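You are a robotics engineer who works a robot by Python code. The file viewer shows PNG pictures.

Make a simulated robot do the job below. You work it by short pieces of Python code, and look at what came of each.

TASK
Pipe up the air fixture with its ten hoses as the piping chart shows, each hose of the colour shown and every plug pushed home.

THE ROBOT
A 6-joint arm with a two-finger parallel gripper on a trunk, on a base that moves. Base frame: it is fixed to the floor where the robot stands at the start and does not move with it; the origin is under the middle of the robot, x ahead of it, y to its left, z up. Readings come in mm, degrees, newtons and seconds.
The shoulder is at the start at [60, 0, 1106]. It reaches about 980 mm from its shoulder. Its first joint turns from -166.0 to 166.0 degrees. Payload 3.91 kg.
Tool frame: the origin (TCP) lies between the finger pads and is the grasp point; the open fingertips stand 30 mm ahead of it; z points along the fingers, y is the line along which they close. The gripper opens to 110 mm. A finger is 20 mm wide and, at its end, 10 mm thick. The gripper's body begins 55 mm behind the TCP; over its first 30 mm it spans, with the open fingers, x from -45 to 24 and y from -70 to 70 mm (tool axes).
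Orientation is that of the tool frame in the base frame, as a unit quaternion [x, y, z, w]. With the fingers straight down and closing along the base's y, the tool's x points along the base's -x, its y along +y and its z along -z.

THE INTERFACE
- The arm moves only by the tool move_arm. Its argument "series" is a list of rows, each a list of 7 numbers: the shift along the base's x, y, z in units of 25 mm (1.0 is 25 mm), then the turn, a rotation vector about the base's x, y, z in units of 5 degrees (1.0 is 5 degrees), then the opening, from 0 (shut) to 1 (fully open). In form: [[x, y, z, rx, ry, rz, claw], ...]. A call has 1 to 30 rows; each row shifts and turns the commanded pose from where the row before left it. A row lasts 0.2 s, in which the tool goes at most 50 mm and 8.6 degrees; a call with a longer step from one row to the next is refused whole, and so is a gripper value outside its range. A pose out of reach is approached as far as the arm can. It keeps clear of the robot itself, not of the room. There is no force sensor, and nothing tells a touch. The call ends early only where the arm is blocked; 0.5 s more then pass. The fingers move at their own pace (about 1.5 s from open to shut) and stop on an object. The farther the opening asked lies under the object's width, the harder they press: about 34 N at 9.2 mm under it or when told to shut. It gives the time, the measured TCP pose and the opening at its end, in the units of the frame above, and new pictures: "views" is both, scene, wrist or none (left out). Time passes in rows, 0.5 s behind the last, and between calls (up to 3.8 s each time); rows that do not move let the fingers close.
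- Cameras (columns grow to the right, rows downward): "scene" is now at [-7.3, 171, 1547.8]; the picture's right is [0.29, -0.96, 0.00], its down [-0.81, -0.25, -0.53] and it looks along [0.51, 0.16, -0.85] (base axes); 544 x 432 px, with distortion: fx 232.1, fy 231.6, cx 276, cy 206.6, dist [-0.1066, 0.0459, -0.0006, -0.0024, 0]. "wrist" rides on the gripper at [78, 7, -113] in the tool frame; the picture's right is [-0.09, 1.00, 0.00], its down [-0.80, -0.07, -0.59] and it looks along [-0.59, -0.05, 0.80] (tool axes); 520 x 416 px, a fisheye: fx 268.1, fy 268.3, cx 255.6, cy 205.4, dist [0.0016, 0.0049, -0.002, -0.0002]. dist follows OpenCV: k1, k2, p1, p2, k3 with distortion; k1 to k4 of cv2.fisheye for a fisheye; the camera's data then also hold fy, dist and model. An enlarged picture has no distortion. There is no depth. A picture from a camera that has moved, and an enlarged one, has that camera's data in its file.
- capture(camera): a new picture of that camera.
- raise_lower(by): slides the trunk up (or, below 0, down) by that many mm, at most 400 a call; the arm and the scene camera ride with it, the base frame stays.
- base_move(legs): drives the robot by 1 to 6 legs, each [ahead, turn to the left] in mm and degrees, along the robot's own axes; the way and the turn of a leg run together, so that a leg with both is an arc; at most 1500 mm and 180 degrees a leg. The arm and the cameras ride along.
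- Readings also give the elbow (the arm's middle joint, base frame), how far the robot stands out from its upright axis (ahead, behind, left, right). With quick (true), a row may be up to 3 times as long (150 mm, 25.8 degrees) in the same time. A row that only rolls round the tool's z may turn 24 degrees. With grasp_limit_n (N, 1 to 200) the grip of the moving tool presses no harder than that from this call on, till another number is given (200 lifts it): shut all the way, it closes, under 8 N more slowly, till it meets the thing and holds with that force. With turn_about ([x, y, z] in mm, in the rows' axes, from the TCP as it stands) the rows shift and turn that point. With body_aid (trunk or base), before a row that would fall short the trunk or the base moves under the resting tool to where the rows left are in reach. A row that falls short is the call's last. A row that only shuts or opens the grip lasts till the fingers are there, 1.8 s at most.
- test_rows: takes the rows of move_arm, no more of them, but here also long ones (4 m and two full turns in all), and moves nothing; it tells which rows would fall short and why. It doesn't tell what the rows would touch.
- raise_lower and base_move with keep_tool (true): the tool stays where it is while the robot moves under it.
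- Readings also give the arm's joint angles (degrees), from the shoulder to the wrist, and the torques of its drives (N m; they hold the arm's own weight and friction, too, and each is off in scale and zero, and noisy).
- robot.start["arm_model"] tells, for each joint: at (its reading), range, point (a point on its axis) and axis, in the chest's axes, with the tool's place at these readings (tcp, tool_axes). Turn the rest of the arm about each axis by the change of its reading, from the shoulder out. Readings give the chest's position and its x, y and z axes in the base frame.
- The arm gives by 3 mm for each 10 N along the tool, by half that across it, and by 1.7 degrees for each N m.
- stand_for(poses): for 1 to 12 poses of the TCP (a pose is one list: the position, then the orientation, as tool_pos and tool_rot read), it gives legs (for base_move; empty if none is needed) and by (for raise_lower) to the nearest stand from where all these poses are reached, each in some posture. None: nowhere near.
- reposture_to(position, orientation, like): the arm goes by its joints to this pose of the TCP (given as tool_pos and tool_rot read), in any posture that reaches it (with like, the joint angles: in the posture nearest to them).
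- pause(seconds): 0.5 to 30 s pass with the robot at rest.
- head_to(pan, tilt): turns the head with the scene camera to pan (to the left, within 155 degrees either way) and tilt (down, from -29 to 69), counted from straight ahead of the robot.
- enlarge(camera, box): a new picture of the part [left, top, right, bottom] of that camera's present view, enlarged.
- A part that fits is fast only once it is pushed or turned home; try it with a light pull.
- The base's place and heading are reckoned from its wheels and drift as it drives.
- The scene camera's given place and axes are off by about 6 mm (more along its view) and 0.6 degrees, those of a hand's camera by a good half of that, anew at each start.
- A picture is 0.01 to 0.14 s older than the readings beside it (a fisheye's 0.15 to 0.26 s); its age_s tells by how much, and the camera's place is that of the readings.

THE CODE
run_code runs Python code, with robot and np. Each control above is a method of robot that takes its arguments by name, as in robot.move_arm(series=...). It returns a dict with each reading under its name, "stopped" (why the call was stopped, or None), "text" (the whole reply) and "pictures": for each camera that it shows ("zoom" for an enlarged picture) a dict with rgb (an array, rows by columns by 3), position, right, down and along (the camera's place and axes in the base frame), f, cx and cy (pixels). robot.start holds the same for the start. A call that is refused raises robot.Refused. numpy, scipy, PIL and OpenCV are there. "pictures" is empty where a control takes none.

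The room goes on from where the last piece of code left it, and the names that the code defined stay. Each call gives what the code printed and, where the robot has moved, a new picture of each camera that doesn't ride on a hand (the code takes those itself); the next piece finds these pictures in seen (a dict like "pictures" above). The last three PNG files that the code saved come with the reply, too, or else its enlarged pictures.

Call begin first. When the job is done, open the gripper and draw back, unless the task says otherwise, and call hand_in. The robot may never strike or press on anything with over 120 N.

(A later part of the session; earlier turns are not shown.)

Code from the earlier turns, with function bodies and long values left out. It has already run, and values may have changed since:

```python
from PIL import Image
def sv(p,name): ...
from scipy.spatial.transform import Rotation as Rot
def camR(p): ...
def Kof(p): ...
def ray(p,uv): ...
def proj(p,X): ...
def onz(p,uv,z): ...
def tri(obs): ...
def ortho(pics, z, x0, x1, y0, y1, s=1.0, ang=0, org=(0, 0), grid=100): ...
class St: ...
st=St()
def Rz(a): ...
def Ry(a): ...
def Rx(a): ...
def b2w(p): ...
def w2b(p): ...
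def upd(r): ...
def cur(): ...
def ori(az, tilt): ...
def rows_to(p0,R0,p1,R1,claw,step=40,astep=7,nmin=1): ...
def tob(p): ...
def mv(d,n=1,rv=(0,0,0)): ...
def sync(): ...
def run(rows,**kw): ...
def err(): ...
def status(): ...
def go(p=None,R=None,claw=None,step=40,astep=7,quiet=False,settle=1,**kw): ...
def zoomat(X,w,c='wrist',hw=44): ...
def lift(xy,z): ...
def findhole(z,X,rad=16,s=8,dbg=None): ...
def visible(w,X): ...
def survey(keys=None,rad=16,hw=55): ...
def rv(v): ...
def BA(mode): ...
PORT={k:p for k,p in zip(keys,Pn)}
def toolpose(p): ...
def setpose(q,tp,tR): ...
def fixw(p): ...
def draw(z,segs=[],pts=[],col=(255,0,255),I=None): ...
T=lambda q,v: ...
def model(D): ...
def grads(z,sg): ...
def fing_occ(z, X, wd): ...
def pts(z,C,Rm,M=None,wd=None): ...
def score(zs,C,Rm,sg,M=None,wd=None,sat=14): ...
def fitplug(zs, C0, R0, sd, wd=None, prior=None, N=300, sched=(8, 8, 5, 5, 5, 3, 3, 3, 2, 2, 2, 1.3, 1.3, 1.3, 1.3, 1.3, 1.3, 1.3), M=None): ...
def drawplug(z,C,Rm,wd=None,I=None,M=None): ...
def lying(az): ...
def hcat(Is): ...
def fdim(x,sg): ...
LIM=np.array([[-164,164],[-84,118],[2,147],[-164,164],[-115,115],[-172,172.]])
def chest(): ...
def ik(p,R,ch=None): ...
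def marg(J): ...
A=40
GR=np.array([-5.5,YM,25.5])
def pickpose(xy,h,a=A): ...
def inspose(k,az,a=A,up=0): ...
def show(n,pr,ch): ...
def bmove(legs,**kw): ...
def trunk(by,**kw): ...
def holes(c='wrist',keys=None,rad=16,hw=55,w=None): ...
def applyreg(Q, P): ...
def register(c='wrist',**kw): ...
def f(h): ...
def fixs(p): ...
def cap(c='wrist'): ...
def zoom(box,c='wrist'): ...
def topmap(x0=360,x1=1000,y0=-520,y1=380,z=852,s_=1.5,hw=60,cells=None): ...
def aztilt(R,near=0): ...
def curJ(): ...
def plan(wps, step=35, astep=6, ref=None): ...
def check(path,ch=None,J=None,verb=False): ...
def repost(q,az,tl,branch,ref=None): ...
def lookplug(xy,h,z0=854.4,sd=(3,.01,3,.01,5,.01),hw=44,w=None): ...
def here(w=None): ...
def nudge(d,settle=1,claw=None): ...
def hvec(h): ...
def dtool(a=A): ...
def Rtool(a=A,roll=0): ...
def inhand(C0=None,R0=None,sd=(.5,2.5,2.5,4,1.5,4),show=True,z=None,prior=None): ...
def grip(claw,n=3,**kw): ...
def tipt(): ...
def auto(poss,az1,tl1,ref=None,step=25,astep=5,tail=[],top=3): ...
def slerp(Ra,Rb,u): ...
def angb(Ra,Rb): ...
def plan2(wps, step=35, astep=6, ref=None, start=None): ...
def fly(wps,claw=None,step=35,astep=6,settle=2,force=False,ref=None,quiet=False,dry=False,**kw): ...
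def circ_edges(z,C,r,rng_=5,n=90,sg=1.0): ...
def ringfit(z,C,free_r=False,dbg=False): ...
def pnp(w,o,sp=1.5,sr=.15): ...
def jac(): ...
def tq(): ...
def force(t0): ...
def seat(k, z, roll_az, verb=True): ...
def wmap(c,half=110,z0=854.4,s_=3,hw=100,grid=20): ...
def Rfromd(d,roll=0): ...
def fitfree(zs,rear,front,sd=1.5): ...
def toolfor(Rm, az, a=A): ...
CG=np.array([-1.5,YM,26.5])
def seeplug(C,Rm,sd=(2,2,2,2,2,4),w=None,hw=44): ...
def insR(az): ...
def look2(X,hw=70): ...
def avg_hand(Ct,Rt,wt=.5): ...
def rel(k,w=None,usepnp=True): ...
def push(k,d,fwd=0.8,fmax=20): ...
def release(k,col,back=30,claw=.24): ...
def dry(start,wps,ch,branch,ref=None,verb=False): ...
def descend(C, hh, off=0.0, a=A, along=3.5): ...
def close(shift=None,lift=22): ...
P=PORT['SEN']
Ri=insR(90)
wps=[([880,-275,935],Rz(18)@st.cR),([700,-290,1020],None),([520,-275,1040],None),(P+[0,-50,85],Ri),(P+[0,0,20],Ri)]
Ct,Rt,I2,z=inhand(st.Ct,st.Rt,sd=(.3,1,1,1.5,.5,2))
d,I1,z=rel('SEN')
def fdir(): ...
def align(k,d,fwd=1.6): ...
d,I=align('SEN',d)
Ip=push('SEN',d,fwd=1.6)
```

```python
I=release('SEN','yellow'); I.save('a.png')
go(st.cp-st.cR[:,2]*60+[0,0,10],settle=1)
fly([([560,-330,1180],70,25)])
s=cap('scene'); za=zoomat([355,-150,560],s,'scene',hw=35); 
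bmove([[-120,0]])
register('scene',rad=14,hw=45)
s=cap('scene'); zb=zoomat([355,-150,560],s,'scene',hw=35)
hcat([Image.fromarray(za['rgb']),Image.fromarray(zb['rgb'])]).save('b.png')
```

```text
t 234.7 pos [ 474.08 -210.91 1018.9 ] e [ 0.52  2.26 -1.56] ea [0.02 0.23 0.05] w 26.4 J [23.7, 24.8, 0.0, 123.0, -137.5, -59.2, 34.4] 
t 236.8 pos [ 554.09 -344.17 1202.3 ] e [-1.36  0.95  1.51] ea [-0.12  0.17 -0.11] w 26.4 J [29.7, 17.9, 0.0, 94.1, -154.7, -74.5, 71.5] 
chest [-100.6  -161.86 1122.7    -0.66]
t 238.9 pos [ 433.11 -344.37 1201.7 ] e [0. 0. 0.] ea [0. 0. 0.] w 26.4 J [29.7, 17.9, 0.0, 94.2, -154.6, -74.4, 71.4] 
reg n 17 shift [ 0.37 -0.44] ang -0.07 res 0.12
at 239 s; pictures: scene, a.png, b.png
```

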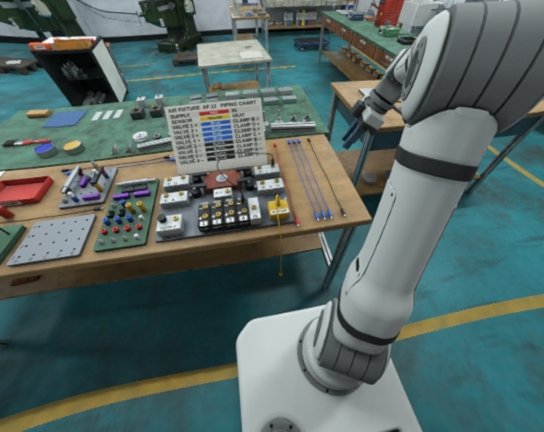

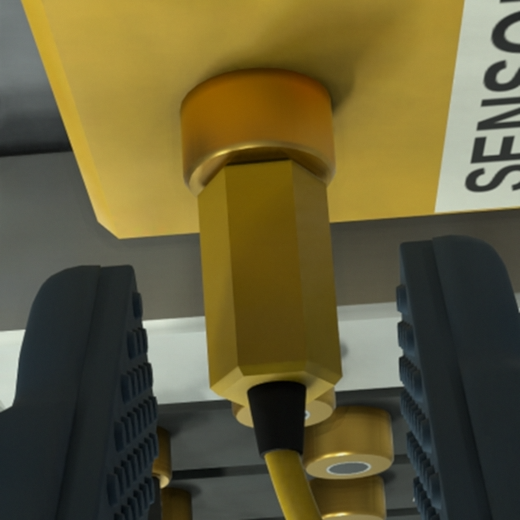

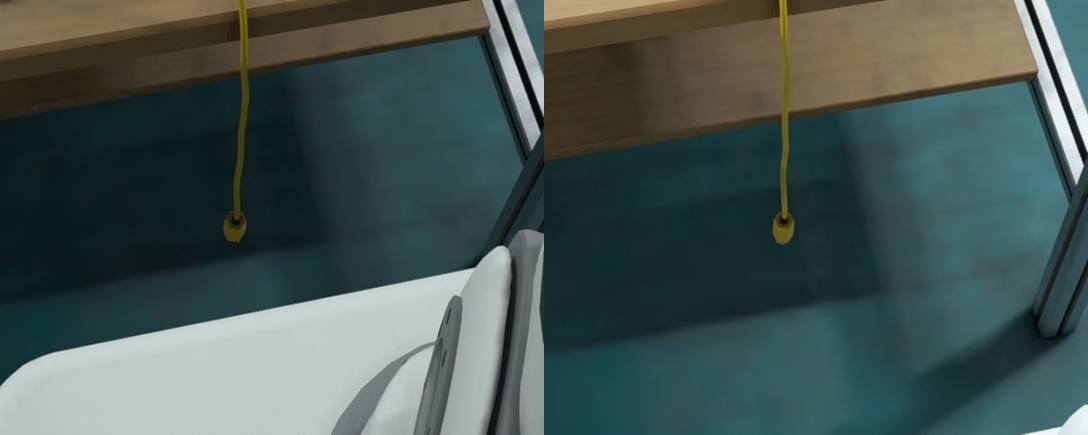

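```python
C,e=tri([(za,(235,227)),(zb,(240,229))]); print(C,e)
def links(J,ch):
    R=Rz(ch[3]); o=ch[:3]+R@[60,0,0]; R1=R@Rz(-J[0]); e=o+R1@Ry(J[1])@[38,0,400]; return e,e+R1@Ry(J[1]+J[2])@[-38,0,370]
for zc in(1122,1000,880,600):
    ch=np.array([-100,-162,zc,-.7]); print(ch)
    for az in(0,-25):
        R=ori(az,40); pr=(C-R@CG,R); show('hang %d'%az,pr,ch); print('      elbow,wrist',links(ik(*pr,ch)[0],ch))
    for az in(0,-20): show('SEAT %d'%az,inspose('SEAT',az),ch)
```

```text
[ 362.08 -128.78  525.58] [np.float64(0.0), np.float64(0.0)]
[-100.  -162.  1122.    -0.7]
   hang 0 [([-8.0, 95.0, 113.0, -175.0, 68.0, -176.0], -11), ([-8.0, 95.0, 113.0, 5.0, -68.0, 4.0], 23)]
      elbow,wrist (array([ 351.28, -111.44, 1046.43]), array([ 212.15, -129.68,  701.97]))
   hang -25 [([-21.0, 94.0, 110.0, -148.0, 59.0, -161.0], 11), ([-21.0, 94.0, 110.0, 32.0, -59.0, 19.0], 24)]
      elbow,wrist (array([ 332.57,  -27.45, 1056.16]), array([225.82, -66.21, 701.97]))
   SEAT 0 [([-25.0, 42.0, 108.0, -113.0, 17.0, 133.0], 39), ([-25.0, 42.0, 108.0, 67.0, -17.0, -47.0], 39)]
   SEAT -20 [([-29.0, 44.0, 101.0, -81.0, 29.0, 120.0], 46), ([-29.0, 44.0, 101.0, 99.0, -29.0, -60.0], 46)]
[-100.  -162.  1000.    -0.7]
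   hang 0 [([-8.0, 78.0, 131.0, -175.0, 69.0, -176.0], -11), ([-8.0, 78.0, 131.0, 5.0, -69.0, 4.0], 16)]
      elbow,wrist (array([ 355.94, -110.83, 1044.48]), array([ 212.14, -129.68,  701.97]))
   hang -25 [([-21.0, 77.0, 127.0, -148.0, 59.0, -160.0], 12), ([-21.0, 77.0, 127.0, 32.0, -59.0, 20.0], 20)]
      elbow,wrist (array([ 334.03,  -26.92, 1055.65]), array([225.81, -66.22, 701.97]))
   SEAT 0 [([-25.0, 29.0, 106.0, -64.0, 17.0, 82.0], 41), ([-25.0, 29.0, 106.0, 116.0, -17.0, -98.0], 41)]
   SEAT -20 [([-29.0, 32.0, 100.0, -60.0, 34.0, 96.0], 47), ([-29.0, 32.0, 100.0, 120.0, -34.0, -84.0], 44)]
[-100.  -162.   880.    -0.7]
   hang 0 [([-8.0, 58.0, 144.0, -175.0, 62.0, -177.0], -11), ([-8.0, 58.0, 144.0, 5.0, -62.0, 3.0], 3)]
      elbow,wrist (array([ 316.87, -115.95, 1058.6 ]), array([ 212.14, -129.68,  701.97]))
   hang -25 [([-21.0, 57.0, 140.0, -146.0, 53.0, -165.0], 7), ([-21.0, 57.0, 140.0, 34.0, -53.0, 15.0], 7)]
      elbow,wrist (array([ 294.43,  -41.3 , 1066.68]), array([225.81, -66.22, 701.97]))
   SEAT 0 [([-25.0, 20.0, 99.0, -34.0, 28.0, 50.0], 48), ([-25.0, 20.0, 99.0, 146.0, -28.0, -130.0], 18)]
   SEAT -20 [([-29.0, 24.0, 92.0, -44.0, 44.0, 76.0], 55), ([-29.0, 24.0, 92.0, 136.0, -44.0, -104.0], 28)]
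[-100.  -162.   600.    -0.7]
   hang 0 [([-8.0, -1.0, 150.0, -152.0, 10.0, 158.0], -3), ([-8.0, -1.0, 150.0, 28.0, -10.0, -22.0], -3)]
      elbow,wrist (array([  -7.87, -158.52, 1000.49]), array([ 212.12, -129.68,  701.97]))
   hang -25 [([-21.0, 3.0, 146.0, -88.0, 27.0, 126.0], 1), ([-21.0, 3.0, 146.0, 92.0, -27.0, -54.0], 1)]
      elbow,wrist (array([  13.76, -143.21,  997.71]), array([225.79, -66.22, 701.97]))
   SEAT 0 [([-25.0, 19.0, 56.0, -16.0, 68.0, 25.0], 47), ([-25.0, 19.0, 56.0, 164.0, -68.0, -155.0], 0)]
   SEAT -20 [([-29.0, 26.0, 46.0, -29.0, 81.0, 46.0], 34), ([-29.0, 26.0, 46.0, 151.0, -81.0, -134.0], 13)]
at 239 s; pictures: none, as the robot has not moved
```

```python
repost([290,-250,1230],0,15,0)
trunk(-250)
trunk(-265,keep_tool=True)
upd(robot.head_to(pan=-10,tilt=35))
Rg=ori(-35,40)
fly([([270,-150,800],None),([270,-70,640],None),(C+Rg@dtool(130)*55,Rg)],ref=CG,claw=.5,settle=5)
w=cap(); z=zoomat(C,w,hw=50); hcat([Image.fromarray(w['rgb']),draw(z,pts=[C])]).save('a.png')
```

```text
want [ 18. -18. 124.   5.  60. -20.]
t 243.6 pos [ 278.24 -250.59 1252.8 ] e [ 0.15  0.31 -0.41] ea [-0.06  0.03 -0.15] w 26.4 J [17.4, -17.8, 0.0, 123.5, 5.2, 60.0, -19.9] 
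chest [-101.52 -162.28  874.8    -0.59]
t 247.7 pos [ 278.28 -250.81 1002.8 ] e [0. 0. 0.] ea [0. 0. 0.] w 26.4 J [17.3, -17.6, 0.0, 123.7, 5.2, 59.7, -19.9] 
chest [-102.72 -163.18  608.1    -0.59]
t 252.5 pos [ 278.08 -250.76 1003.2 ] e [0. 0. 0.] ea [0. 0. 0.] w 26.4 J [17.3, -10.8, 0.0, 75.4, 4.6, 101.0, -16.4] 
t 254.9 pos [ 271.37 -212.16  936.5 ] e [ -30.24 -124.62  391.58] ea [ 6.36 20.94 29.47] w 55.5 J [8.5, -19.3, 0.0, 94.3, 0.3, 86.4, -4.4]
at 255 s; pictures: scene, a.png
```

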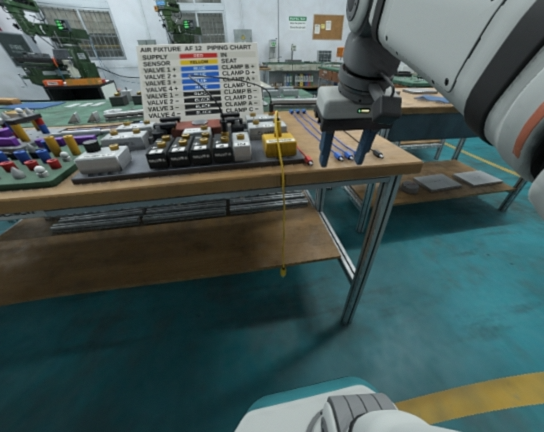

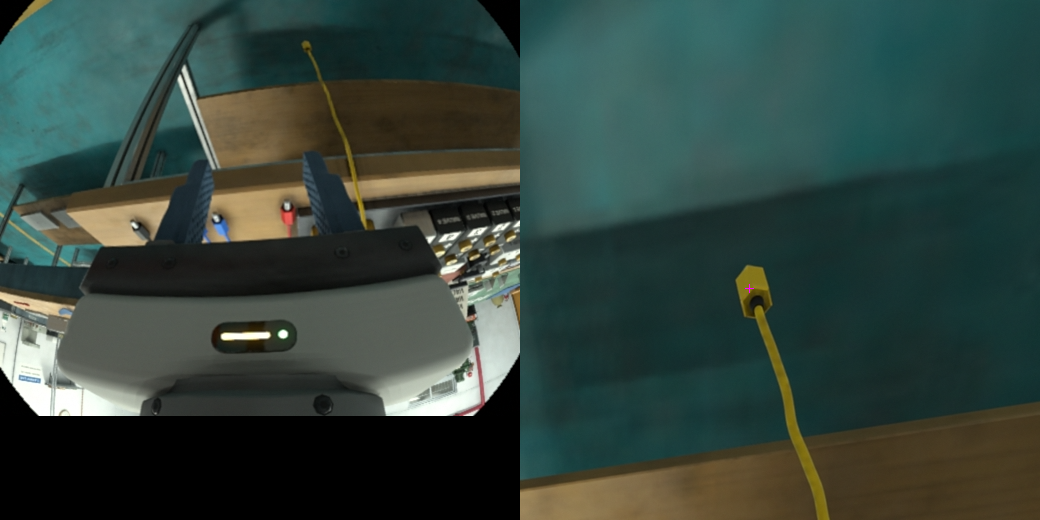

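```python
print(st.r['text'])
```

```text
time: 254.9
tool_pos: [321.3, -125.1, 936.5]
tool_rot: [-0.101, 0.982, 0.006, 0.16]
width: 55.5
joint angles: [8.5, -19.3, 0.0, 94.3, 0.3, 86.4, -4.4]
joint torques: [1.32, -2.69, -0.53, -9.16, 0.02, -0.27, 0.02]
elbow: [-87.2, -181.8, 999.4]
out of reach, approached as far as the arm can: row 3 (row 3: the arm would meet the robot's body; short by 14.0 mm and 1.0 degrees)
joints allow a turn about the tool's z of: [170.0, -160.0]
trunk travel left (down, up): [-33.0, 577.0]
robot x, y, heading: [-53.5, -184.9, 15.7]
stands out: [399.0, 260.0, 263.0, 263.0]
chest position: [-51.3, -184.4, 608.1]
chest axes: [[0.9617, 0.2741, 0.0], [-0.2741, 0.9617, 0.0], [0.0, 0.0, 1.0]]
head pan, tilt: [-10.0, 35.1]
at 255 s; pictures: none, as the robot has not moved
```

```python
sync(); LIM[1,0]=-15
def run(rows,**kw):
    for i in range(0,len(rows),30):
        ch=[[float(v) for v in x] for x in rows[i:i+30]]
        r=upd(robot.move_arm(series=ch,**kw))
        for x in ch:
            st.cp=st.cp+Rz(-st.ang)@np.array(x[:3])*25
            st.cR=Rot.from_rotvec(Rz(-st.ang)@np.array(x[3:6])*5,degrees=True).as_matrix()@st.cR
        if r['stopped'] or 'out of reach' in r['text']:
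            print('STOPPED',r['text']); sync(); raise Exception('stopped or short')
    return r
def pretest(path):
    idx=np.unique(np.linspace(0,len(path)-1,min(30,len(path))).round().astype(int)); rows=[];p0,R0=st.cp,st.cR
    for i in idx: p,R=path[i]; rows+=rows_to(p0,R0,p,R,st.claw,1e9,1e9); p0,R0=p,R
    t=robot.test_rows(series=[[float(v) for v in x] for x in rows])['text']; return t
Rg=ori(-40,40)
wps=[([300,-20,900],ori(-25,20)),([290,0,720],ori(-40,30)),(C+Rg@dtool(130)*45,Rg)]
pa=plan2(wps,35,6,CG); print(check(pa,verb=True)); print(pretest(pa))
```

```text
[ 274. -180.  934.] [  0. -19.  95.  -3.  86.   7.]
[ 277. -147.  932.] [ -8. -19.  95.  -7.  86.  18.]
[ 281. -114.  930.] [-16. -17.  94. -10.  87.  29.]
[284. -82. 928.] [-22. -16.  93. -13.  88.  39.]
[287. -49. 926.] [-29. -13.  91. -15.  89.  48.]
[290. -16. 924.] [-34. -10.  89. -17.  90.  57.]
[288. -12. 894.] [-36. -11.  95. -19.  86.  62.]
[286.  -8. 864.] [-38. -12. 101. -22.  82.  68.]
[284.  -4. 833.] [-40. -12. 106. -24.  79.  75.]
[282.   0. 803.] [-42. -11. 110. -27.  76.  82.]
[280.   4. 773.] [-43. -10. 115. -29.  73.  88.]
[278.   9. 742.] [-45.  -8. 118. -32.  70.  96.]
[283.  -5. 714.] [-44.  -8. 123. -35.  65.  98.]
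[288. -19. 686.] [-42.  -7. 127. -38.  61. 101.]
[293. -33. 658.] [-40.  -6. 131. -42.  56. 104.]
[298. -47. 630.] [-38.  -4. 135. -47.  51. 109.]
[303. -61. 601.] [-37.  -1. 138. -53.  47. 115.]
[308. -75. 573.] [-35.   2. 141. -61.  43. 123.]
[313. -89. 545.] [-33.   6. 143. -70.  40. 132.]
(-4, 12, array([-33.,   6., 143., -70.,  40., 132.]))
every row is in reach
at 255 s; pictures: scene
```

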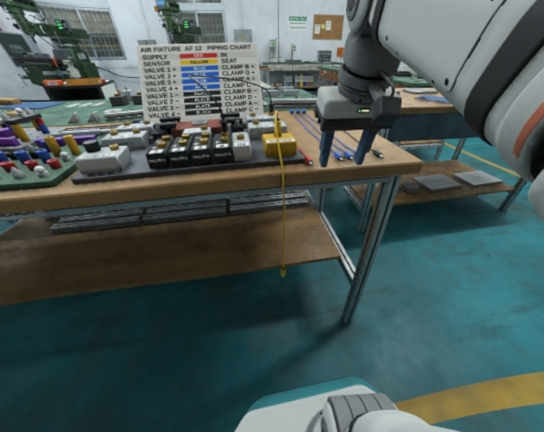

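```python
def fly(wps,claw=None,step=35,astep=6,settle=2,force=False,ref=None,quiet=False,dry=False,**kw):
    wps=[(w_[0],ori(w_[1],w_[2])) if len(w_)==3 else w_ for w_ in wps]
    path=plan2(wps,step,astep,ref); c=check(path,verb=dry==2); t=pretest(path)
    if dry: print(c,t); return c
    if (c[0]<1 or c[1]>45 or 'every row is in reach' not in t) and not force:
        check(path,verb=True); raise Exception('path check %s %s'%(c,t))
    if claw is not None: st.claw=claw
    rows=[];p0,R0=st.cp,st.cR
    for p,R in path: rows+=rows_to(p0,R0,p,R,st.claw,49,8.4); p0,R0=p,R
    r=run(rows+[[0]*6+[st.claw]]*settle,**kw)
    if not quiet: status()
    return r
def findhang(C,d0=(0,0,-1),sd=3,zs=[]):
    w=cap(); z=zoomat(C,w); best=None
    for roll in(0,20,40):
        f=fitplug([z]+zs,C,Rfromd(d0,roll),[sd,sd,sd,5,5,8],wd=None if zs else st.r['width'])
        if best is None or f[2]>best[2]: best=f
    C,Rm=best[:2]; print('plug',C,'d',Rm[:,2],'vertex az',np.degrees(np.arctan2(Rm[1,0],Rm[0,0]))%60,'s',round(best[2],2))
    return C,Rm,drawplug(z,C,Rm),z
fly(wps,ref=CG,claw=.45,settle=4,force=True)
C,Rm,I,z=findhang(C); hcat([Image.fromarray(cap()['rgb']),I]).save('a.png')
```

```text
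t 259.6 pos [315.81 -87.86 547.  ] e [2.71 0.99 2.08] ea [-0.02 -0.01 -0.08] w 49.8 J [-32.8, 6.2, 0.0, 143.1, -70.1, 40.7, 131.9] 
plug [ 366.22 -130.87  532.84] d [-0.18  0.23 -0.96] vertex az 12.027896805996974 s 0.5
at 260 s; pictures: scene, a.png
```

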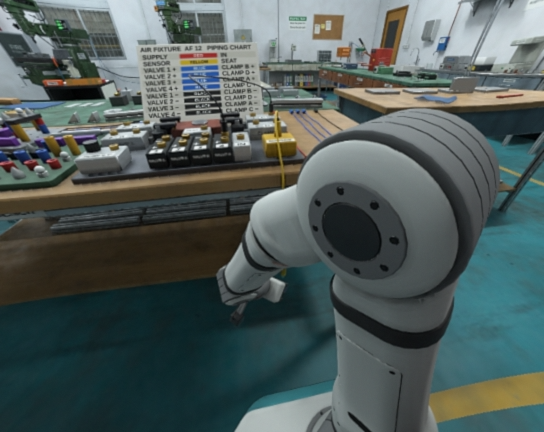

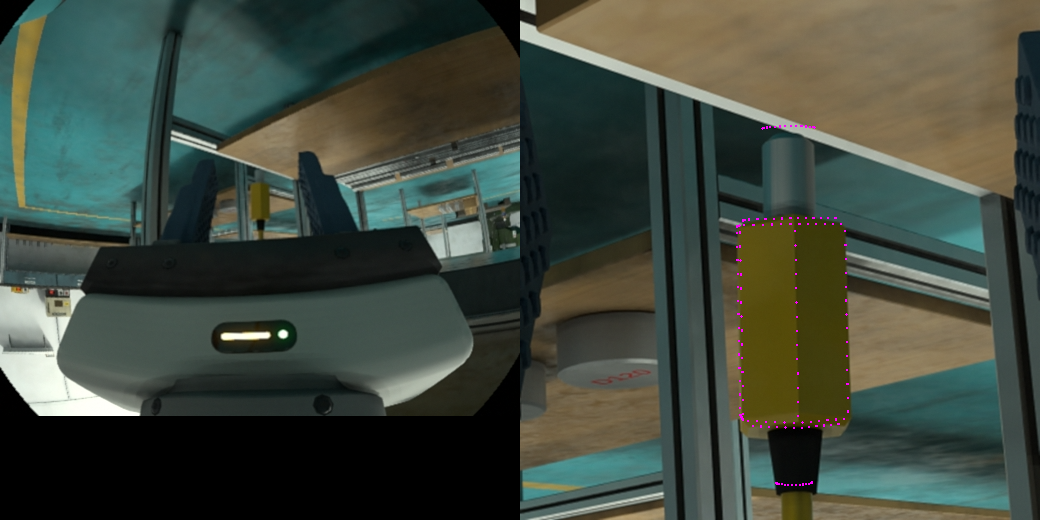

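```python
def multifit(zs,C,d0,sd=2.5,tilt=2.,wd=None,rolls=(0,15,30,45),rep=2,R0=None):
    res=[]
    for roll in rolls:
        for i in range(rep):
            Rs=Rfromd(d0,roll) if R0 is None else R0@Rz(roll)
            f=fitplug(zs,C,Rs,[sd,sd,sd,tilt,tilt,5],wd=wd,prior=[20,20,20,tilt*1.5,tilt*1.5,99],N=200)
            res.append(f)
    res.sort(key=lambda f:-f[2]); print([round(f[2],2) for f in res])
    f=fitplug(zs,res[0][0],res[0][1],[.5,.5,.5,1.5,1.5,2],wd=wd,sched=(2,2,2,1.3,1.3,1.3,1.3,1.3,1.3,1.3))
    C,Rm=f[:2]; print('plug',C,'d',Rm[:,2],'vertex az',(np.degrees(np.arctan2(Rm[1,0],Rm[0,0]))%60).round(1),'s',round(f[2],2))
    return C,Rm
C,Rm=multifit([z],C,(0,0,-1),wd=st.r['width']); drawplug(z,C,Rm).save('a.png')
```

```text
[0.53, 0.53, 0.53, 0.53, 0.53, 0.48, 0.48, 0.48]
plug [ 362.8  -127.77  535.05] d [ 0.03  0.03 -1.  ] vertex az 13.9 s 0.53
at 260 s; pictures: a.png
```

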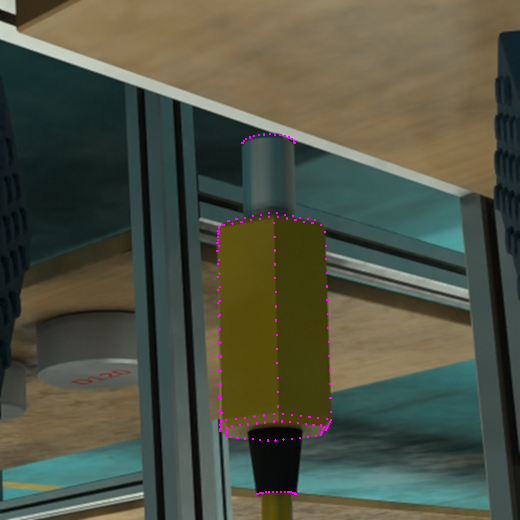

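```python
def grabfree(C,Rm,az,claw=.3):
    Rg=toolfor(Rm,az,A); back=Rg@dtool(A+90)
    fly([(C+back*25,Rg)],ref=CG,claw=claw,settle=2,quiet=True)
    C,Rm,I0,z=seeplug(C,Rm,sd=(1.5,1.5,1.5,1,1,3))
    nudge(C-T(z,CG),settle=3)
    C,Rm,I1,z=seeplug(C,Rm,sd=(1.5,1.5,1.5,1,1,3)); d=C-T(z,CG); print(d)
    if np.linalg.norm(d)>1.3: nudge(d*.9,settle=2)
    Rt0=z['tR'].T@Rm
    grip(0)
    w=cap(); z=zoomat(T(w,CG),w)
    C2,Rm2=multifit([z],T(z,CG),None,sd=1.5,tilt=1.5,wd=st.r['width'],rolls=(0,30),R0=z['tR']@Rtool(np.degrees(np.arctan2(Rt0[0,2],Rt0[2,2]))))
    st.Ct=(C2-z['tp'])@z['tR']; st.Rt=z['tR'].T@Rm2; hand()
    return hcat([I0,I1,drawplug(z,C2,Rm2,st.r['width'])])
def hand():
    Ct,Rt=st.Ct,st.Rt; dd=Ct-GR
    print('in hand',Ct,'along/below',round(dd@dtool(),1),round(-dd@dtool(A+90),1),'a',round(np.degrees(np.arctan2(Rt[0,2],Rt[2,2])),1),'side',round(np.degrees(Rt[1,2]),1),'w',st.r['width'])
grabfree(C,Rm,-44).save('a.png')
```

```text
plug [ 361.61 -128.65  535.25] d [ 0.03  0.03 -1.  ] s 0.52 | tool [-18.47   0.06  45.32] a 40.2 side -0.1
plug [ 362.75 -128.52  534.41] d [ 0.03  0.02 -1.  ] s 0.53 | tool [-1.63  1.06 27.35] a 39.7 side -0.1
[ 0.59 -0.32 -0.55]
[0.47, 0.43, 0.42, 0.42]
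plug [ 361.47 -127.82  534.38] d [ 0.03  0.01 -1.  ] vertex az 15.1 s 0.47
in hand [-0.94  1.05 27.64] along/below 4.6 -2.1 a 39.3 side -0.5 w 13.1
at 263 s; pictures: scene, a.png
```

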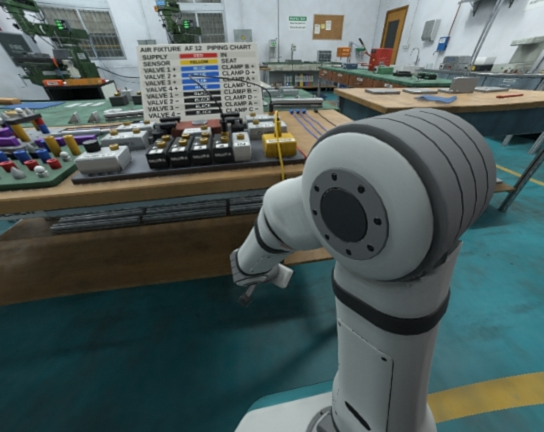

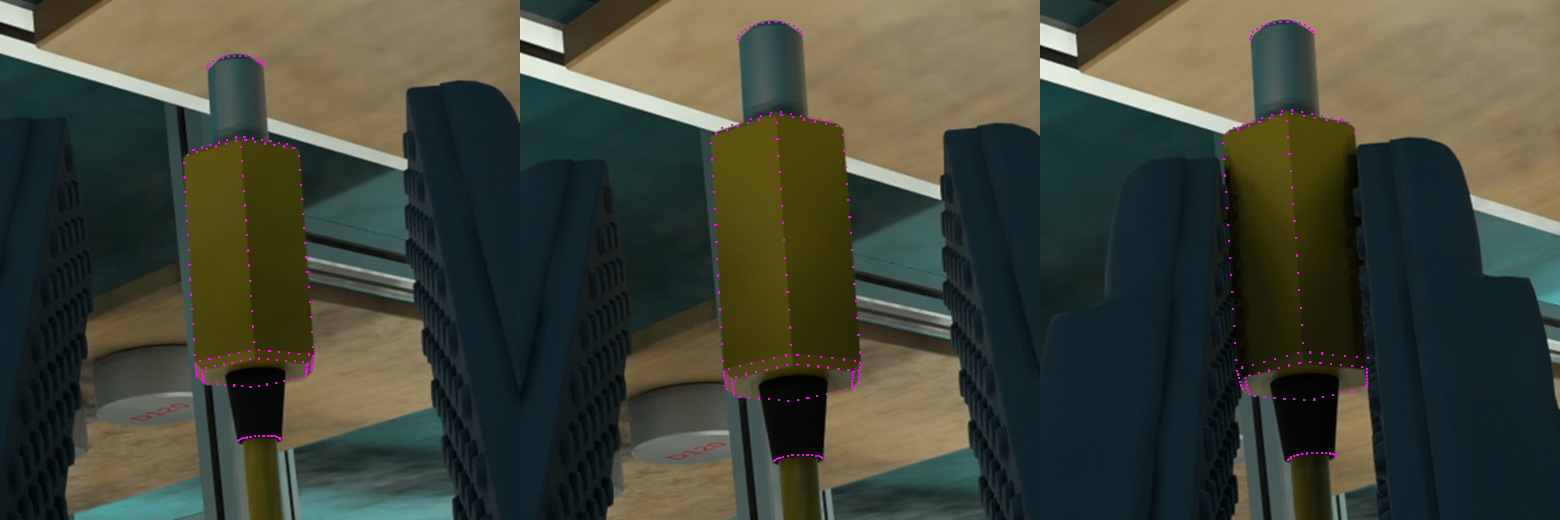

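```python
Ri=insR(-45)
fly([([330,-60,540],st.cR),([310,80,640],None),([305,190,800],None),([320,210,980],Ri)],ref=tipt(),step=25,astep=5)
trunk(270,keep_tool=True)
upd(robot.head_to(pan=5,tilt=35))
look2([500,0,950],hw=90).save('a.png')
```

```text
[ 340. -100.  560.] [-29.   6. 140. -68.  40. 129.]
[331. -83. 569.] [-32.   5. 139. -64.  43. 128.]
[323. -66. 578.] [-35.   4. 138. -61.  45. 127.]
[315. -49. 587.] [-39.   3. 137. -58.  48. 126.]
[312. -29. 602.] [-42.   3. 134. -54.  52. 125.]
[309.  -9. 616.] [-44.   3. 131. -51.  55. 123.]
[306.  11. 630.] [-47.   3. 128. -49.  58. 122.]
[303.  31. 645.] [-49.   4. 125. -47.  61. 121.]
[301.  51. 659.] [-52.   4. 122. -45.  65. 120.]
[298.  71. 673.] [-54.   5. 118. -43.  68. 119.]
[295.  91. 687.] [-56.   6. 114. -42.  71. 118.]
[295. 105. 707.] [-57.   7. 111. -41.  74. 117.]
[294. 119. 727.] [-58.   7. 107. -40.  78. 115.]
[293. 133. 747.] [-59.   8. 102. -39.  81. 114.]
[293. 147. 767.] [-60.   9.  98. -39.  84. 112.]
[292. 160. 787.] [-61.  10.  93. -38.  88. 110.]
[292. 174. 807.] [-61.  12.  88. -38.  91. 109.]
[291. 188. 827.] [-62.  13.  83. -38.  94. 107.]
[291. 202. 847.] [-63.  15.  77. -38.  98. 105.]
[293. 204. 870.] [-63.  16.  72. -39. 101. 103.]
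[295. 207. 893.] [-63.  17.  67. -39. 104. 100.]
[297. 209. 915.] [-63.  19.  61. -40. 107.  97.]
[298. 212. 938.] [-63.  21.  55. -41. 111.  94.]
[300. 214. 960.] [-63.  24.  47. -42. 115.  90.]
[302. 217. 983.] [-62.  27.  37. -45. 120.  85.]
Traceback (most recent call last):
  File "code70", line 3, in <module>
    fly([([330,-60,540],st.cR),([310,80,640],None),([305,190,800],None),([320,210,980],Ri)],ref=tipt(),step=25,astep=5)
    ~~~^^^^^^^^^^^^^^^^^^^^^^^^^^^^^^^^^^^^^^^^^^^^^^^^^^^^^^^^^^^^^^^^^^^^^^^^^^^^^^^^^^^^^^^^^^^^^^^^^^^^^^^^^^^^^^^^
  File "code67", line 7, in fly
    check(path,verb=True); raise Exception('path check %s %s'%(c,t))
                           ^^^^^^^^^^^^^^^^^^^^^^^^^^^^^^^^^^^^^^^^^
Exception: path check (-99, 0, array([-62.48,  27.41,  36.76, -44.52, 119.65,  85.44])) would fall short: row 25, 26, 27 (row 25: joint 5 at its end (1 is at the shoulder); short by 22.0 mm and 0.0 degrees; the last pose is in reach with the trunk moved by 150.0 mm; with body_aid the robot looks for a place from which the rows are in reach)
at 263 s; pictures: scene
```

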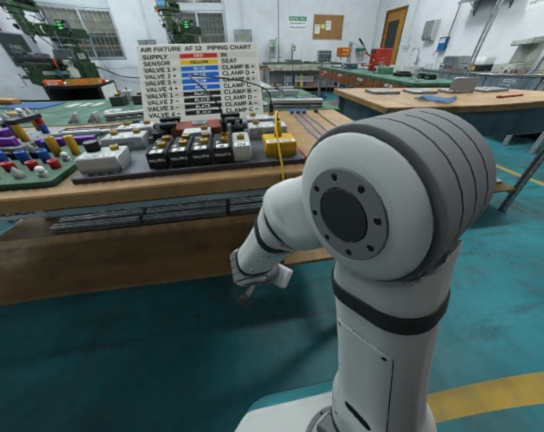

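```python
fly([([330,-60,540],st.cR),([310,80,620],None),([305,190,720],Ri)],ref=tipt(),step=25,astep=5)
trunk(290)
upd(robot.head_to(pan=5,tilt=35))
look2([500,0,950],hw=90).save('a.png')
```

```text
t 267.0 pos [290.6  197.76 769.2 ] e [-0.65 -4.27  1.62] ea [ 0.11 -0.23  0.09] w 12.8 J [-62.7, 15.7, 0.0, 88.8, -37.6, 88.8, 112.7] 
chest [-101.7  -163.59  898.1    -0.59]
t 271.8 pos [ 291.4   198.68 1058.7 ] e [0. 0. 0.] ea [0. 0. 0.] w 12.8 J [-62.7, 15.8, 0.0, 88.7, -37.6, 88.8, 112.6]
at 273 s; pictures: scene, a.png
```

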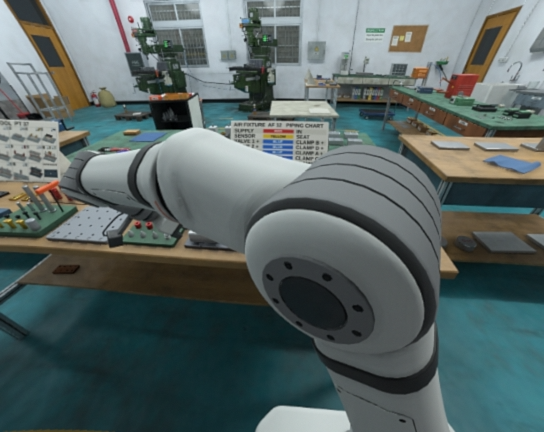

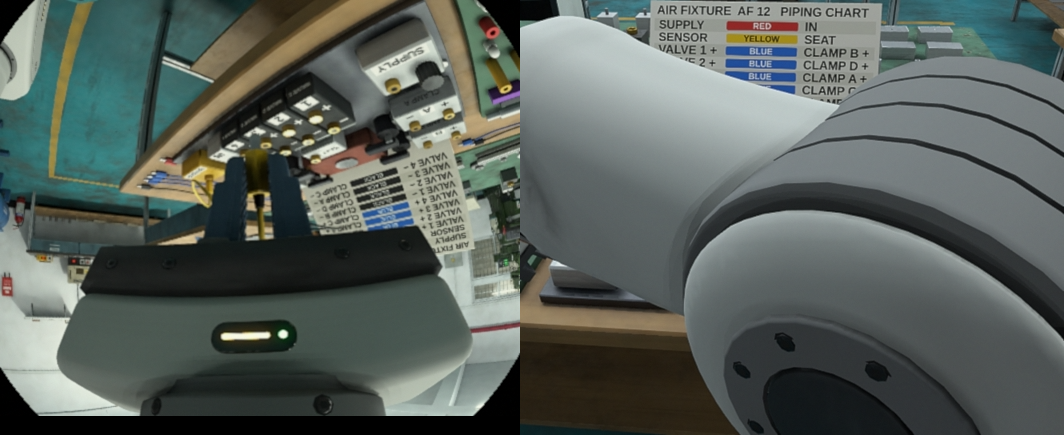

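```python
P=PORT['SEAT']
fly([([430,170,990],Ri),([520,110,945],Ri),(P+[0,0,20],Ri)],ref=tipt(),step=20,astep=4,settle=3)
st.off=np.zeros(3)
d,I1,z=rel('SEAT'); hcat([Image.fromarray(cap()['rgb']),I1]).save('a.png')
```

```text
t 277.2 pos [570.44  60.83 977.3 ] e [ 0.99  0.41 -0.63] ea [ 0.05 -0.2  -0.05] w 12.8 J [-31.8, 32.0, 0.0, 76.5, -42.0, 66.7, 92.1] 
ring [-0.9   1.21 18.9 ] n 76 off [ 1.94 -0.54  1.64]
pnp ['3+', '4+', 'SEAT'] [-2.65  1.01 -1.16  0.1  -0.11  0.32] 0.7
   by pnp [-1.45  1.84 19.38]
at 277 s; pictures: scene, a.png
```

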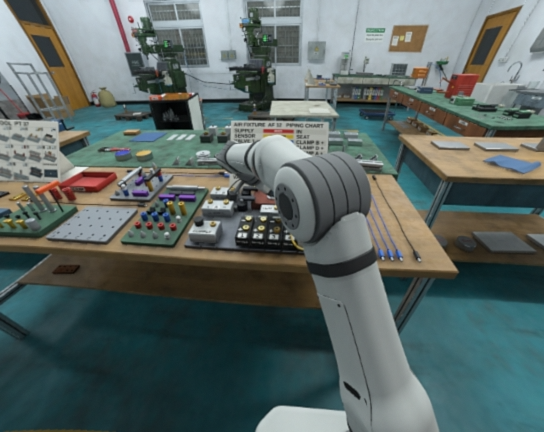

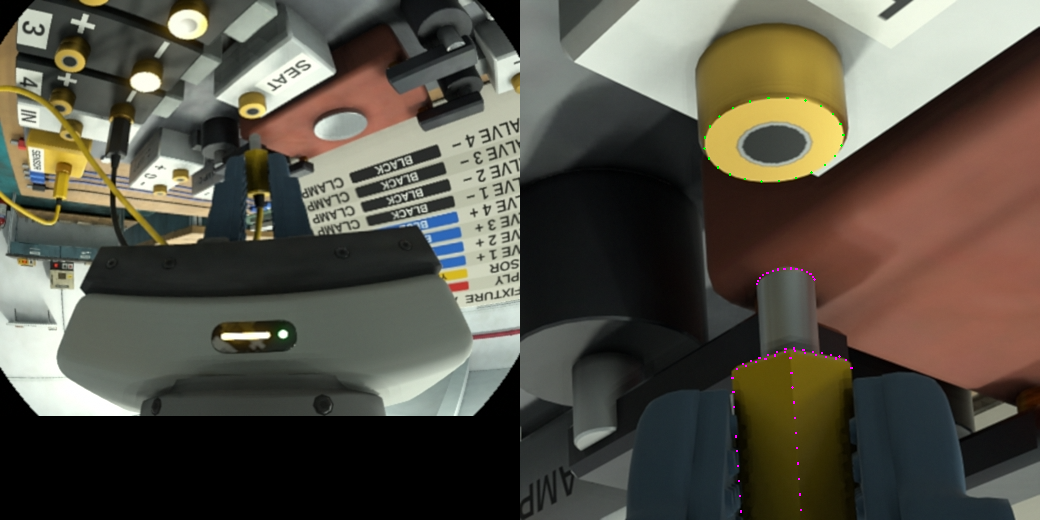

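```python
def insert(k,col,d):
    d,I=align(k,d,1.2)
    Ip=push(k,d,fwd=1.2); Ir=release(k,col)
    W=hcat([I,Ip]); O=Image.new('RGB',(max(W.size[0],1040),1040)); O.paste(W,(0,0)); O.paste(Ir,(0,520)); O.paste(Image.fromarray(cap()['rgb']),(520,520)); return O
insert('SEAT','yellow',d).save('a.png')
```

```text
ring [ 1.51 -1.46  4.48] n 76 off [ 2.67 -1.32  0.76]
pnp ['3-', '3+', '4+', 'SEAT'] [-3.21  1.72 -0.53  0.05 -0.2   0.32] 1.3
   by pnp [ 1.24 -0.87  4.75]
0 cmd z -0.9 meas [-0.47 -0.71 -0.76] F [ 1.99  0.44 -0.43]
1 cmd z -3.9 meas [-0.1   0.11 -2.87] F [2.69 0.56 1.38]
2 cmd z -6.9 meas [-0.15 -0.49 -4.85] F [2.61 0.94 4.62]
3 cmd z -9.9 meas [-0.85  0.39 -7.54] F [3.06 0.58 5.49]
4 cmd z -12.9 meas [-0.43 -0.46 -7.93] F [3.93 0.63 8.19]
5 cmd z -15.9 meas [ 0.46  0.13 -8.83] F [ 0.23  2.2  11.13]
6 cmd z -18.9 meas [ -0.9   -0.64 -11.94] F [-0.28  1.03  9.95]
7 cmd z -21.9 meas [  0.11   0.02 -13.78] F [ 1.77 -0.36 12.92]
8 cmd z -24.9 meas [  0.17  -0.46 -13.48] F [ 1.12  1.75 19.18]
9 cmd z -27.9 meas [ -0.01  -0.23 -13.63] F [ 2.59  1.12 22.67]
in-hole forward offset -0.02 depth -13.6
at 288 s; pictures: scene, a.png
```

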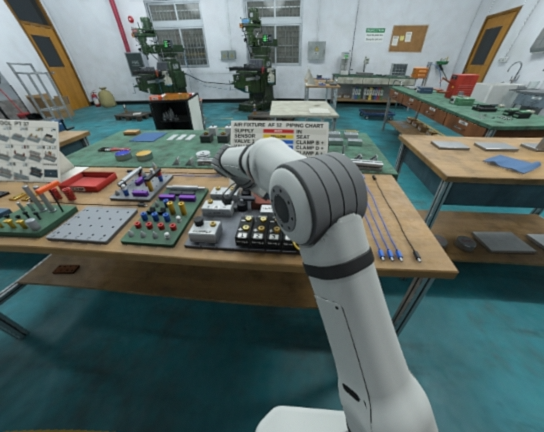

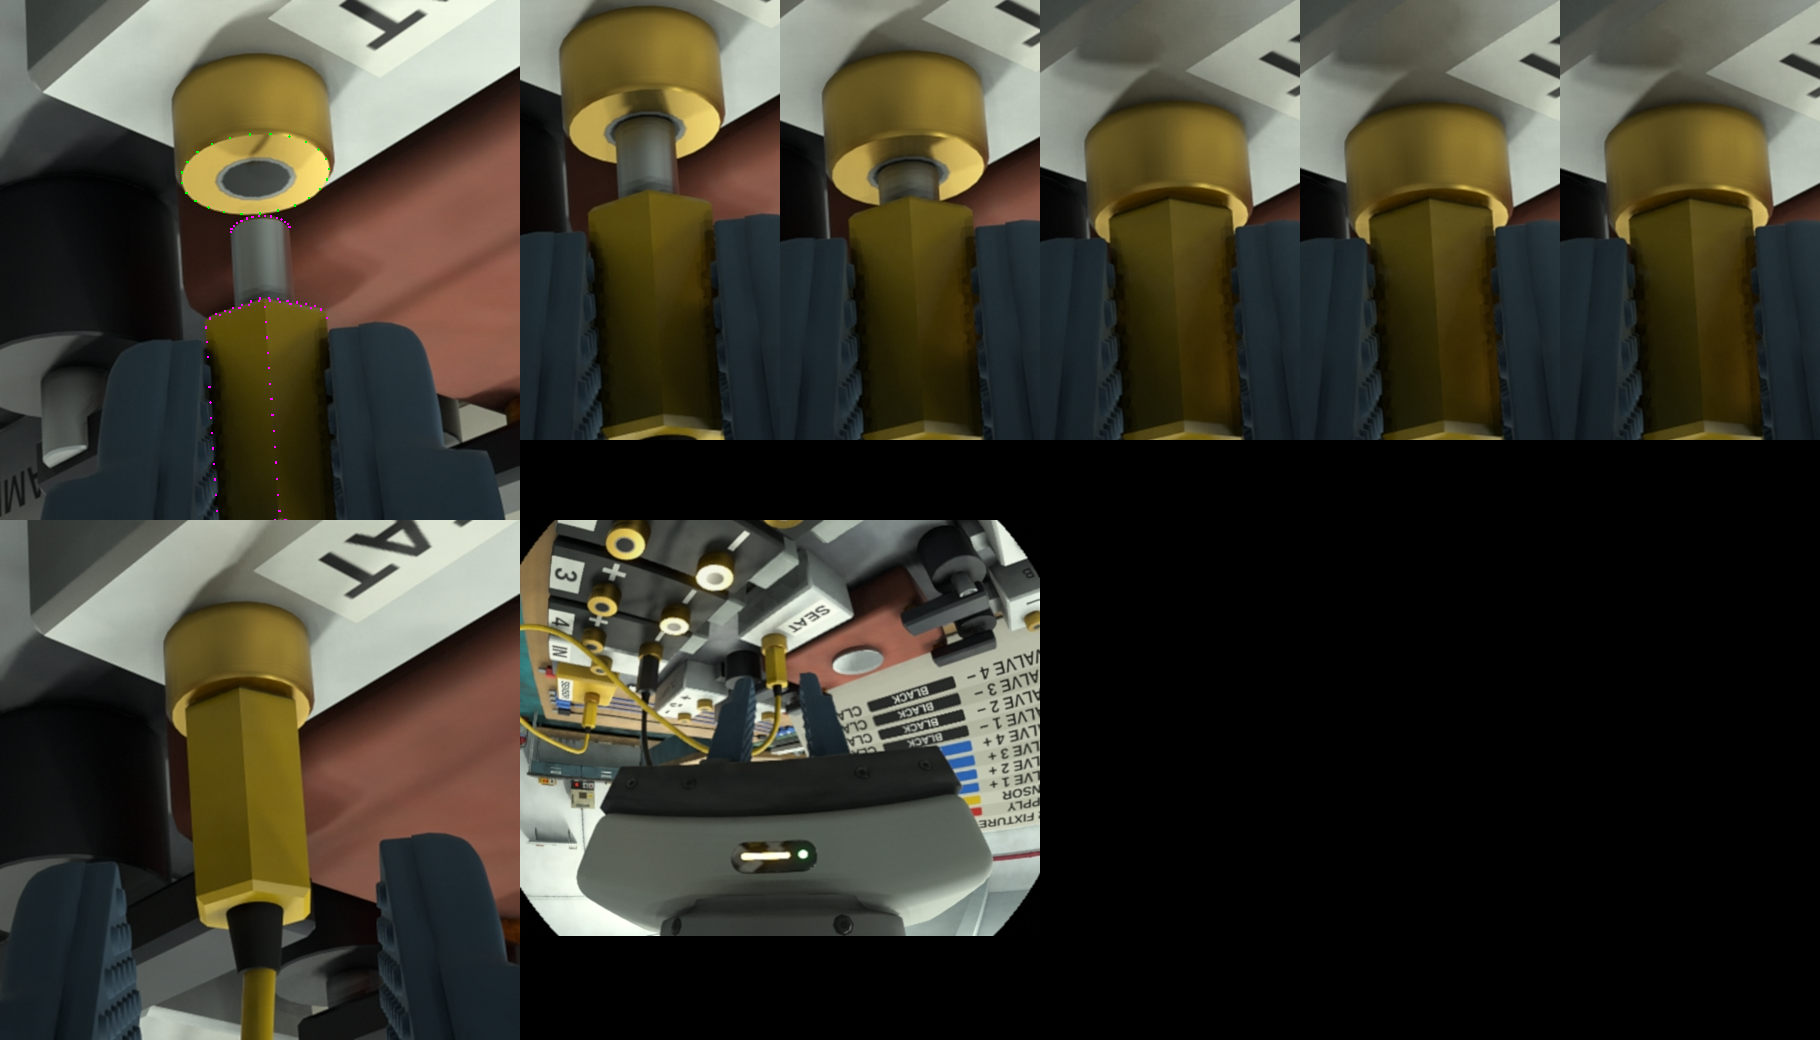

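```python
go(st.cp-fdir()*90+[0,0,30],settle=1)
fly([([380,100,1120],-20,25),([330,-330,1180],10,10)])
sA=cap('scene'); zA=zoomat([520,-20,950],sA,'scene',hw=65)
trunk(220)
upd(robot.head_to(pan=-5,tilt=48))
sB=cap('scene'); zB=zoomat([520,-20,950],sB,'scene',hw=60)
hcat([Image.fromarray(zA['rgb']),Image.fromarray(zB['rgb'])]).resize((1632,652),Image.BICUBIC).save('a.png')
```

```text
t 289.7 pos [496.49 135.1  996.7 ] e [ 0.22 -0.79 -0.94] ea [-0.29  0.01  0.04] w 26.7 J [-41.7, 29.1, 0.0, 78.2, -41.2, 74.1, 98.4] 
t 294.2 pos [ 322.67 -332.59 1204.8 ] e [2.21 0.   0.64] ea [ 0.24 -0.03 -0.14] w 26.7 J [27.6, -3.1, 0.0, 82.2, 6.4, 93.1, -37.3] 
chest [-101.59 -163.93 1116.5    -0.59]
t 297.9 pos [ 321.86 -331.83 1425.  ] e [0. 0. 0.] ea [0. 0. 0.] w 26.7 J [27.5, -3.0, 0.0, 81.8, 6.3, 93.4, -37.2]
at 299 s; pictures: scene, a.png
```

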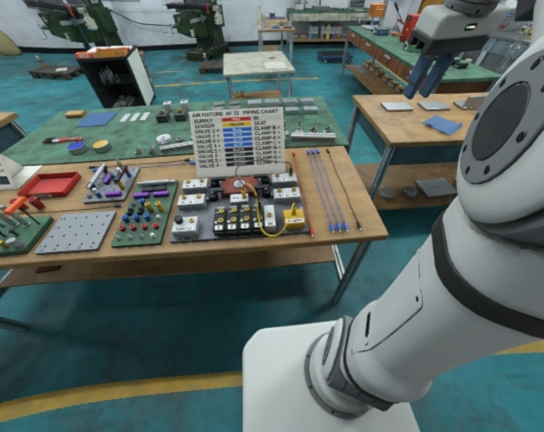

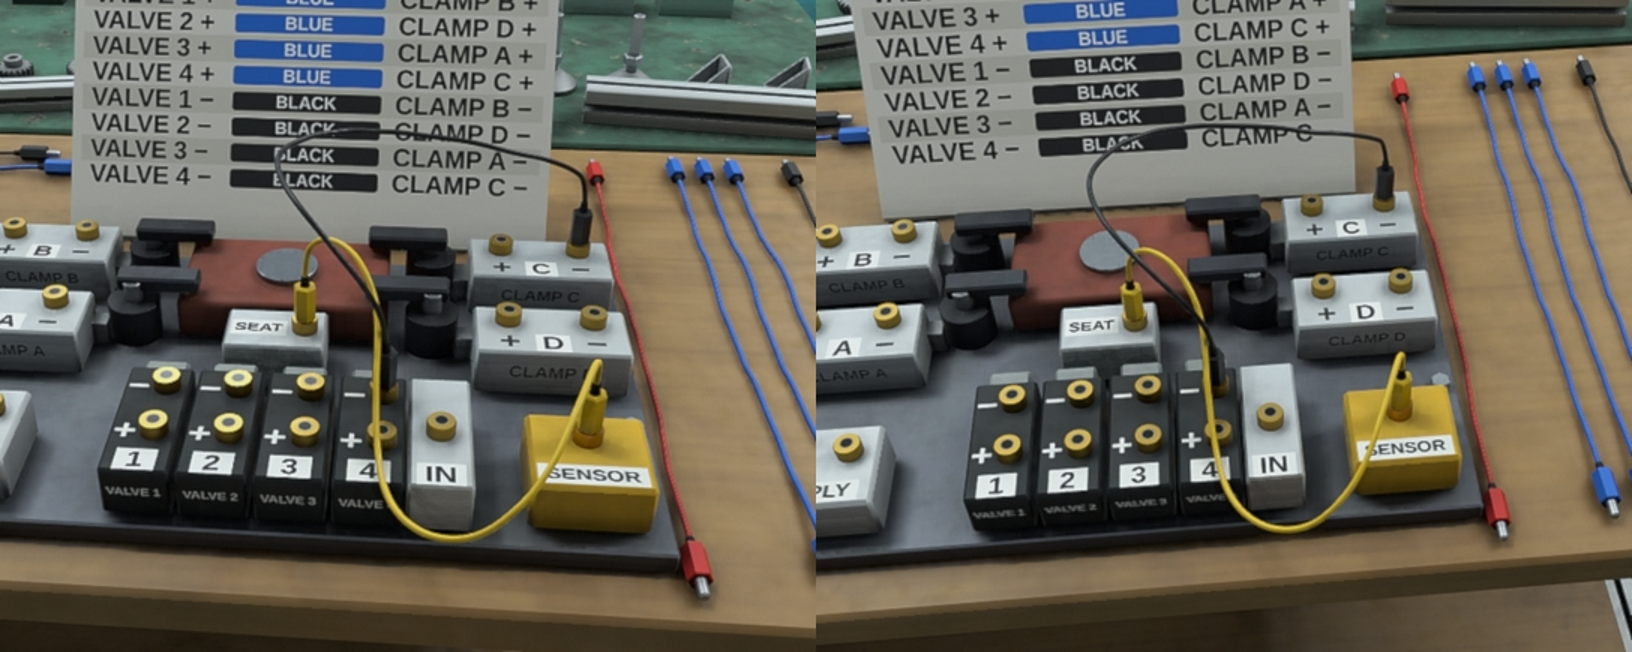

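```python
bmove([[125,0]])
register('scene',rad=14,hw=45)
repost([790,-340,1170],180,-40,1)
fly([([900,-295,980],180,-50),([938,-289,905],180,-50)],claw=.235,settle=4)
w=cap(); C,hh,I0,z=lookplug([937,-289],0,w=w)
assert abs(C[1]+290)<6
I=descend(C,hh,off=3.8); hcat([I0,I,Image.fromarray(zoom([170,110,350,250])['rgb'])]).save('a.png')
```

```text
chest [  18.88 -163.54 1116.9    -0.65]
t 301.2 pos [ 440.74 -333.99 1425.1 ] e [0. 0. 0.] ea [0. 0. 0.] w 26.7 J [27.5, -3.1, 0.0, 81.8, 6.3, 93.4, -37.2] 
reg n 16 shift [-0.37 -0.19] ang -0.03 res 0.79
want [  17.   30.   80. -159.  -32.  -31.]
t 307.4 pos [ 777.79 -338.   1193.7 ] e [-0.03  1.1   0.63] ea [-0.1   0.18  0.02] w 26.7 J [16.4, 30.0, 0.0, 80.3, -159.9, -32.7, -30.4] 
t 310.2 pos [ 919.59 -288.68  929.9 ] e [-2.41 -0.58  4.3 ] ea [-0.01  0.03 -0.11] w 26.7 J [9.6, 64.3, 0.0, 62.9, -112.2, -8.4, -74.2] 
flat fit [ 935.54 -288.95  854.41] -0.8 0.58 free fit [ 935.16 -288.96  855.95] [ 1.   -0.01 -0.02] 0.58 [-0.02  1.54 -0.37  1.    0.01  0.13]
flat fit [ 934.78 -289.01  854.56] -1.1 0.56 free fit [ 934.42 -288.99  855.48] [ 1.   -0.02 -0.01] 0.56 [ 0.02  0.92 -0.36  0.64  0.04  0.07]
corr [ 2.82  0.41 -5.16]
flat fit [ 935.43 -288.9   854.55] -0.8 0.55 free fit [ 935.01 -288.88  856.01] [ 1.   -0.02 -0.02] 0.55 [ 0.02  1.46 -0.43  0.79 -0.07  0.37]
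corr [-0.83 -0.87 -5.75]
z 856.8485615092736 F [-1.33  0.17  0.84]
z 856.4805399745051 F [0.8  0.   2.59]
flat fit [ 935.58 -289.89  854.49] -0.9 0.55 free fit [ 935.17 -289.93  855.79] [ 1.   -0.01 -0.01] 0.56 [-0.04  1.3  -0.41  0.8   0.11 -0.21]
in tool [-4.92  4.6  29.28]
at 314 s; pictures: scene, a.png
```

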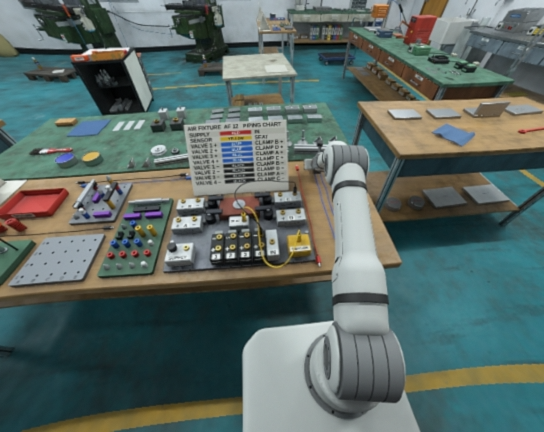

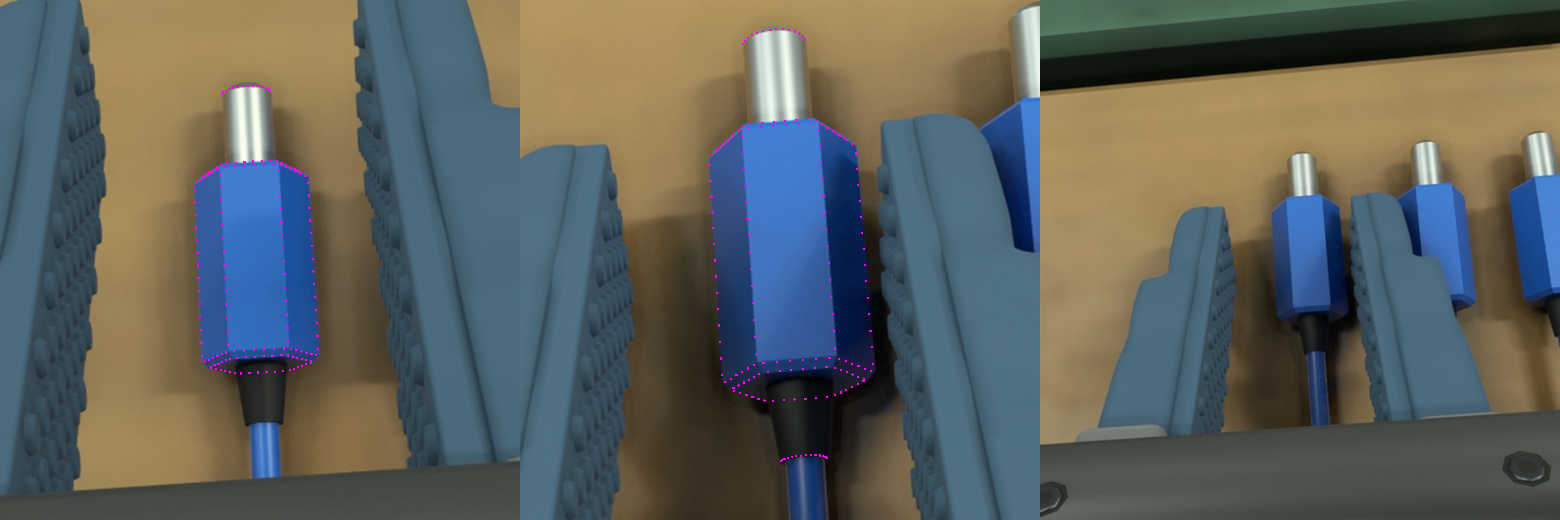

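```python
I=close()
P=PORT['C+']; Ri=insR(45)
wps=[([880,-305,935],Rz(18)@st.cR),([720,-300,1020],None),([630,-200,1000],Ri),(P+[-45,-35,25],Ri),(P+[0,0,18],Ri)]
fly(wps,ref=tipt(),step=20,astep=4,settle=3)
st.off=np.zeros(3)
look2([560,-180,900]).save('a.png')
d,I1,z=rel('C+'); hcat([I,I1]).save('b.png')
```

```text
in hand [-5.05  0.52 29.78] along/below 3.6 2.4 a 40.1 side 0.2 roll -2.1 s 0.51 w 14.7
t 328.5 pos [ 682.88 -112.65  976.  ] e [-1.46  1.95  1.31] ea [0.03 0.16 0.08] w 14.7 J [4.0, 36.7, 0.0, 108.6, -100.8, -29.7, 60.3] 
ring [-2.79  0.71 17.24] n 77 off [0.99 1.06 1.73]
at 330 s; pictures: scene, a.png, b.png
```

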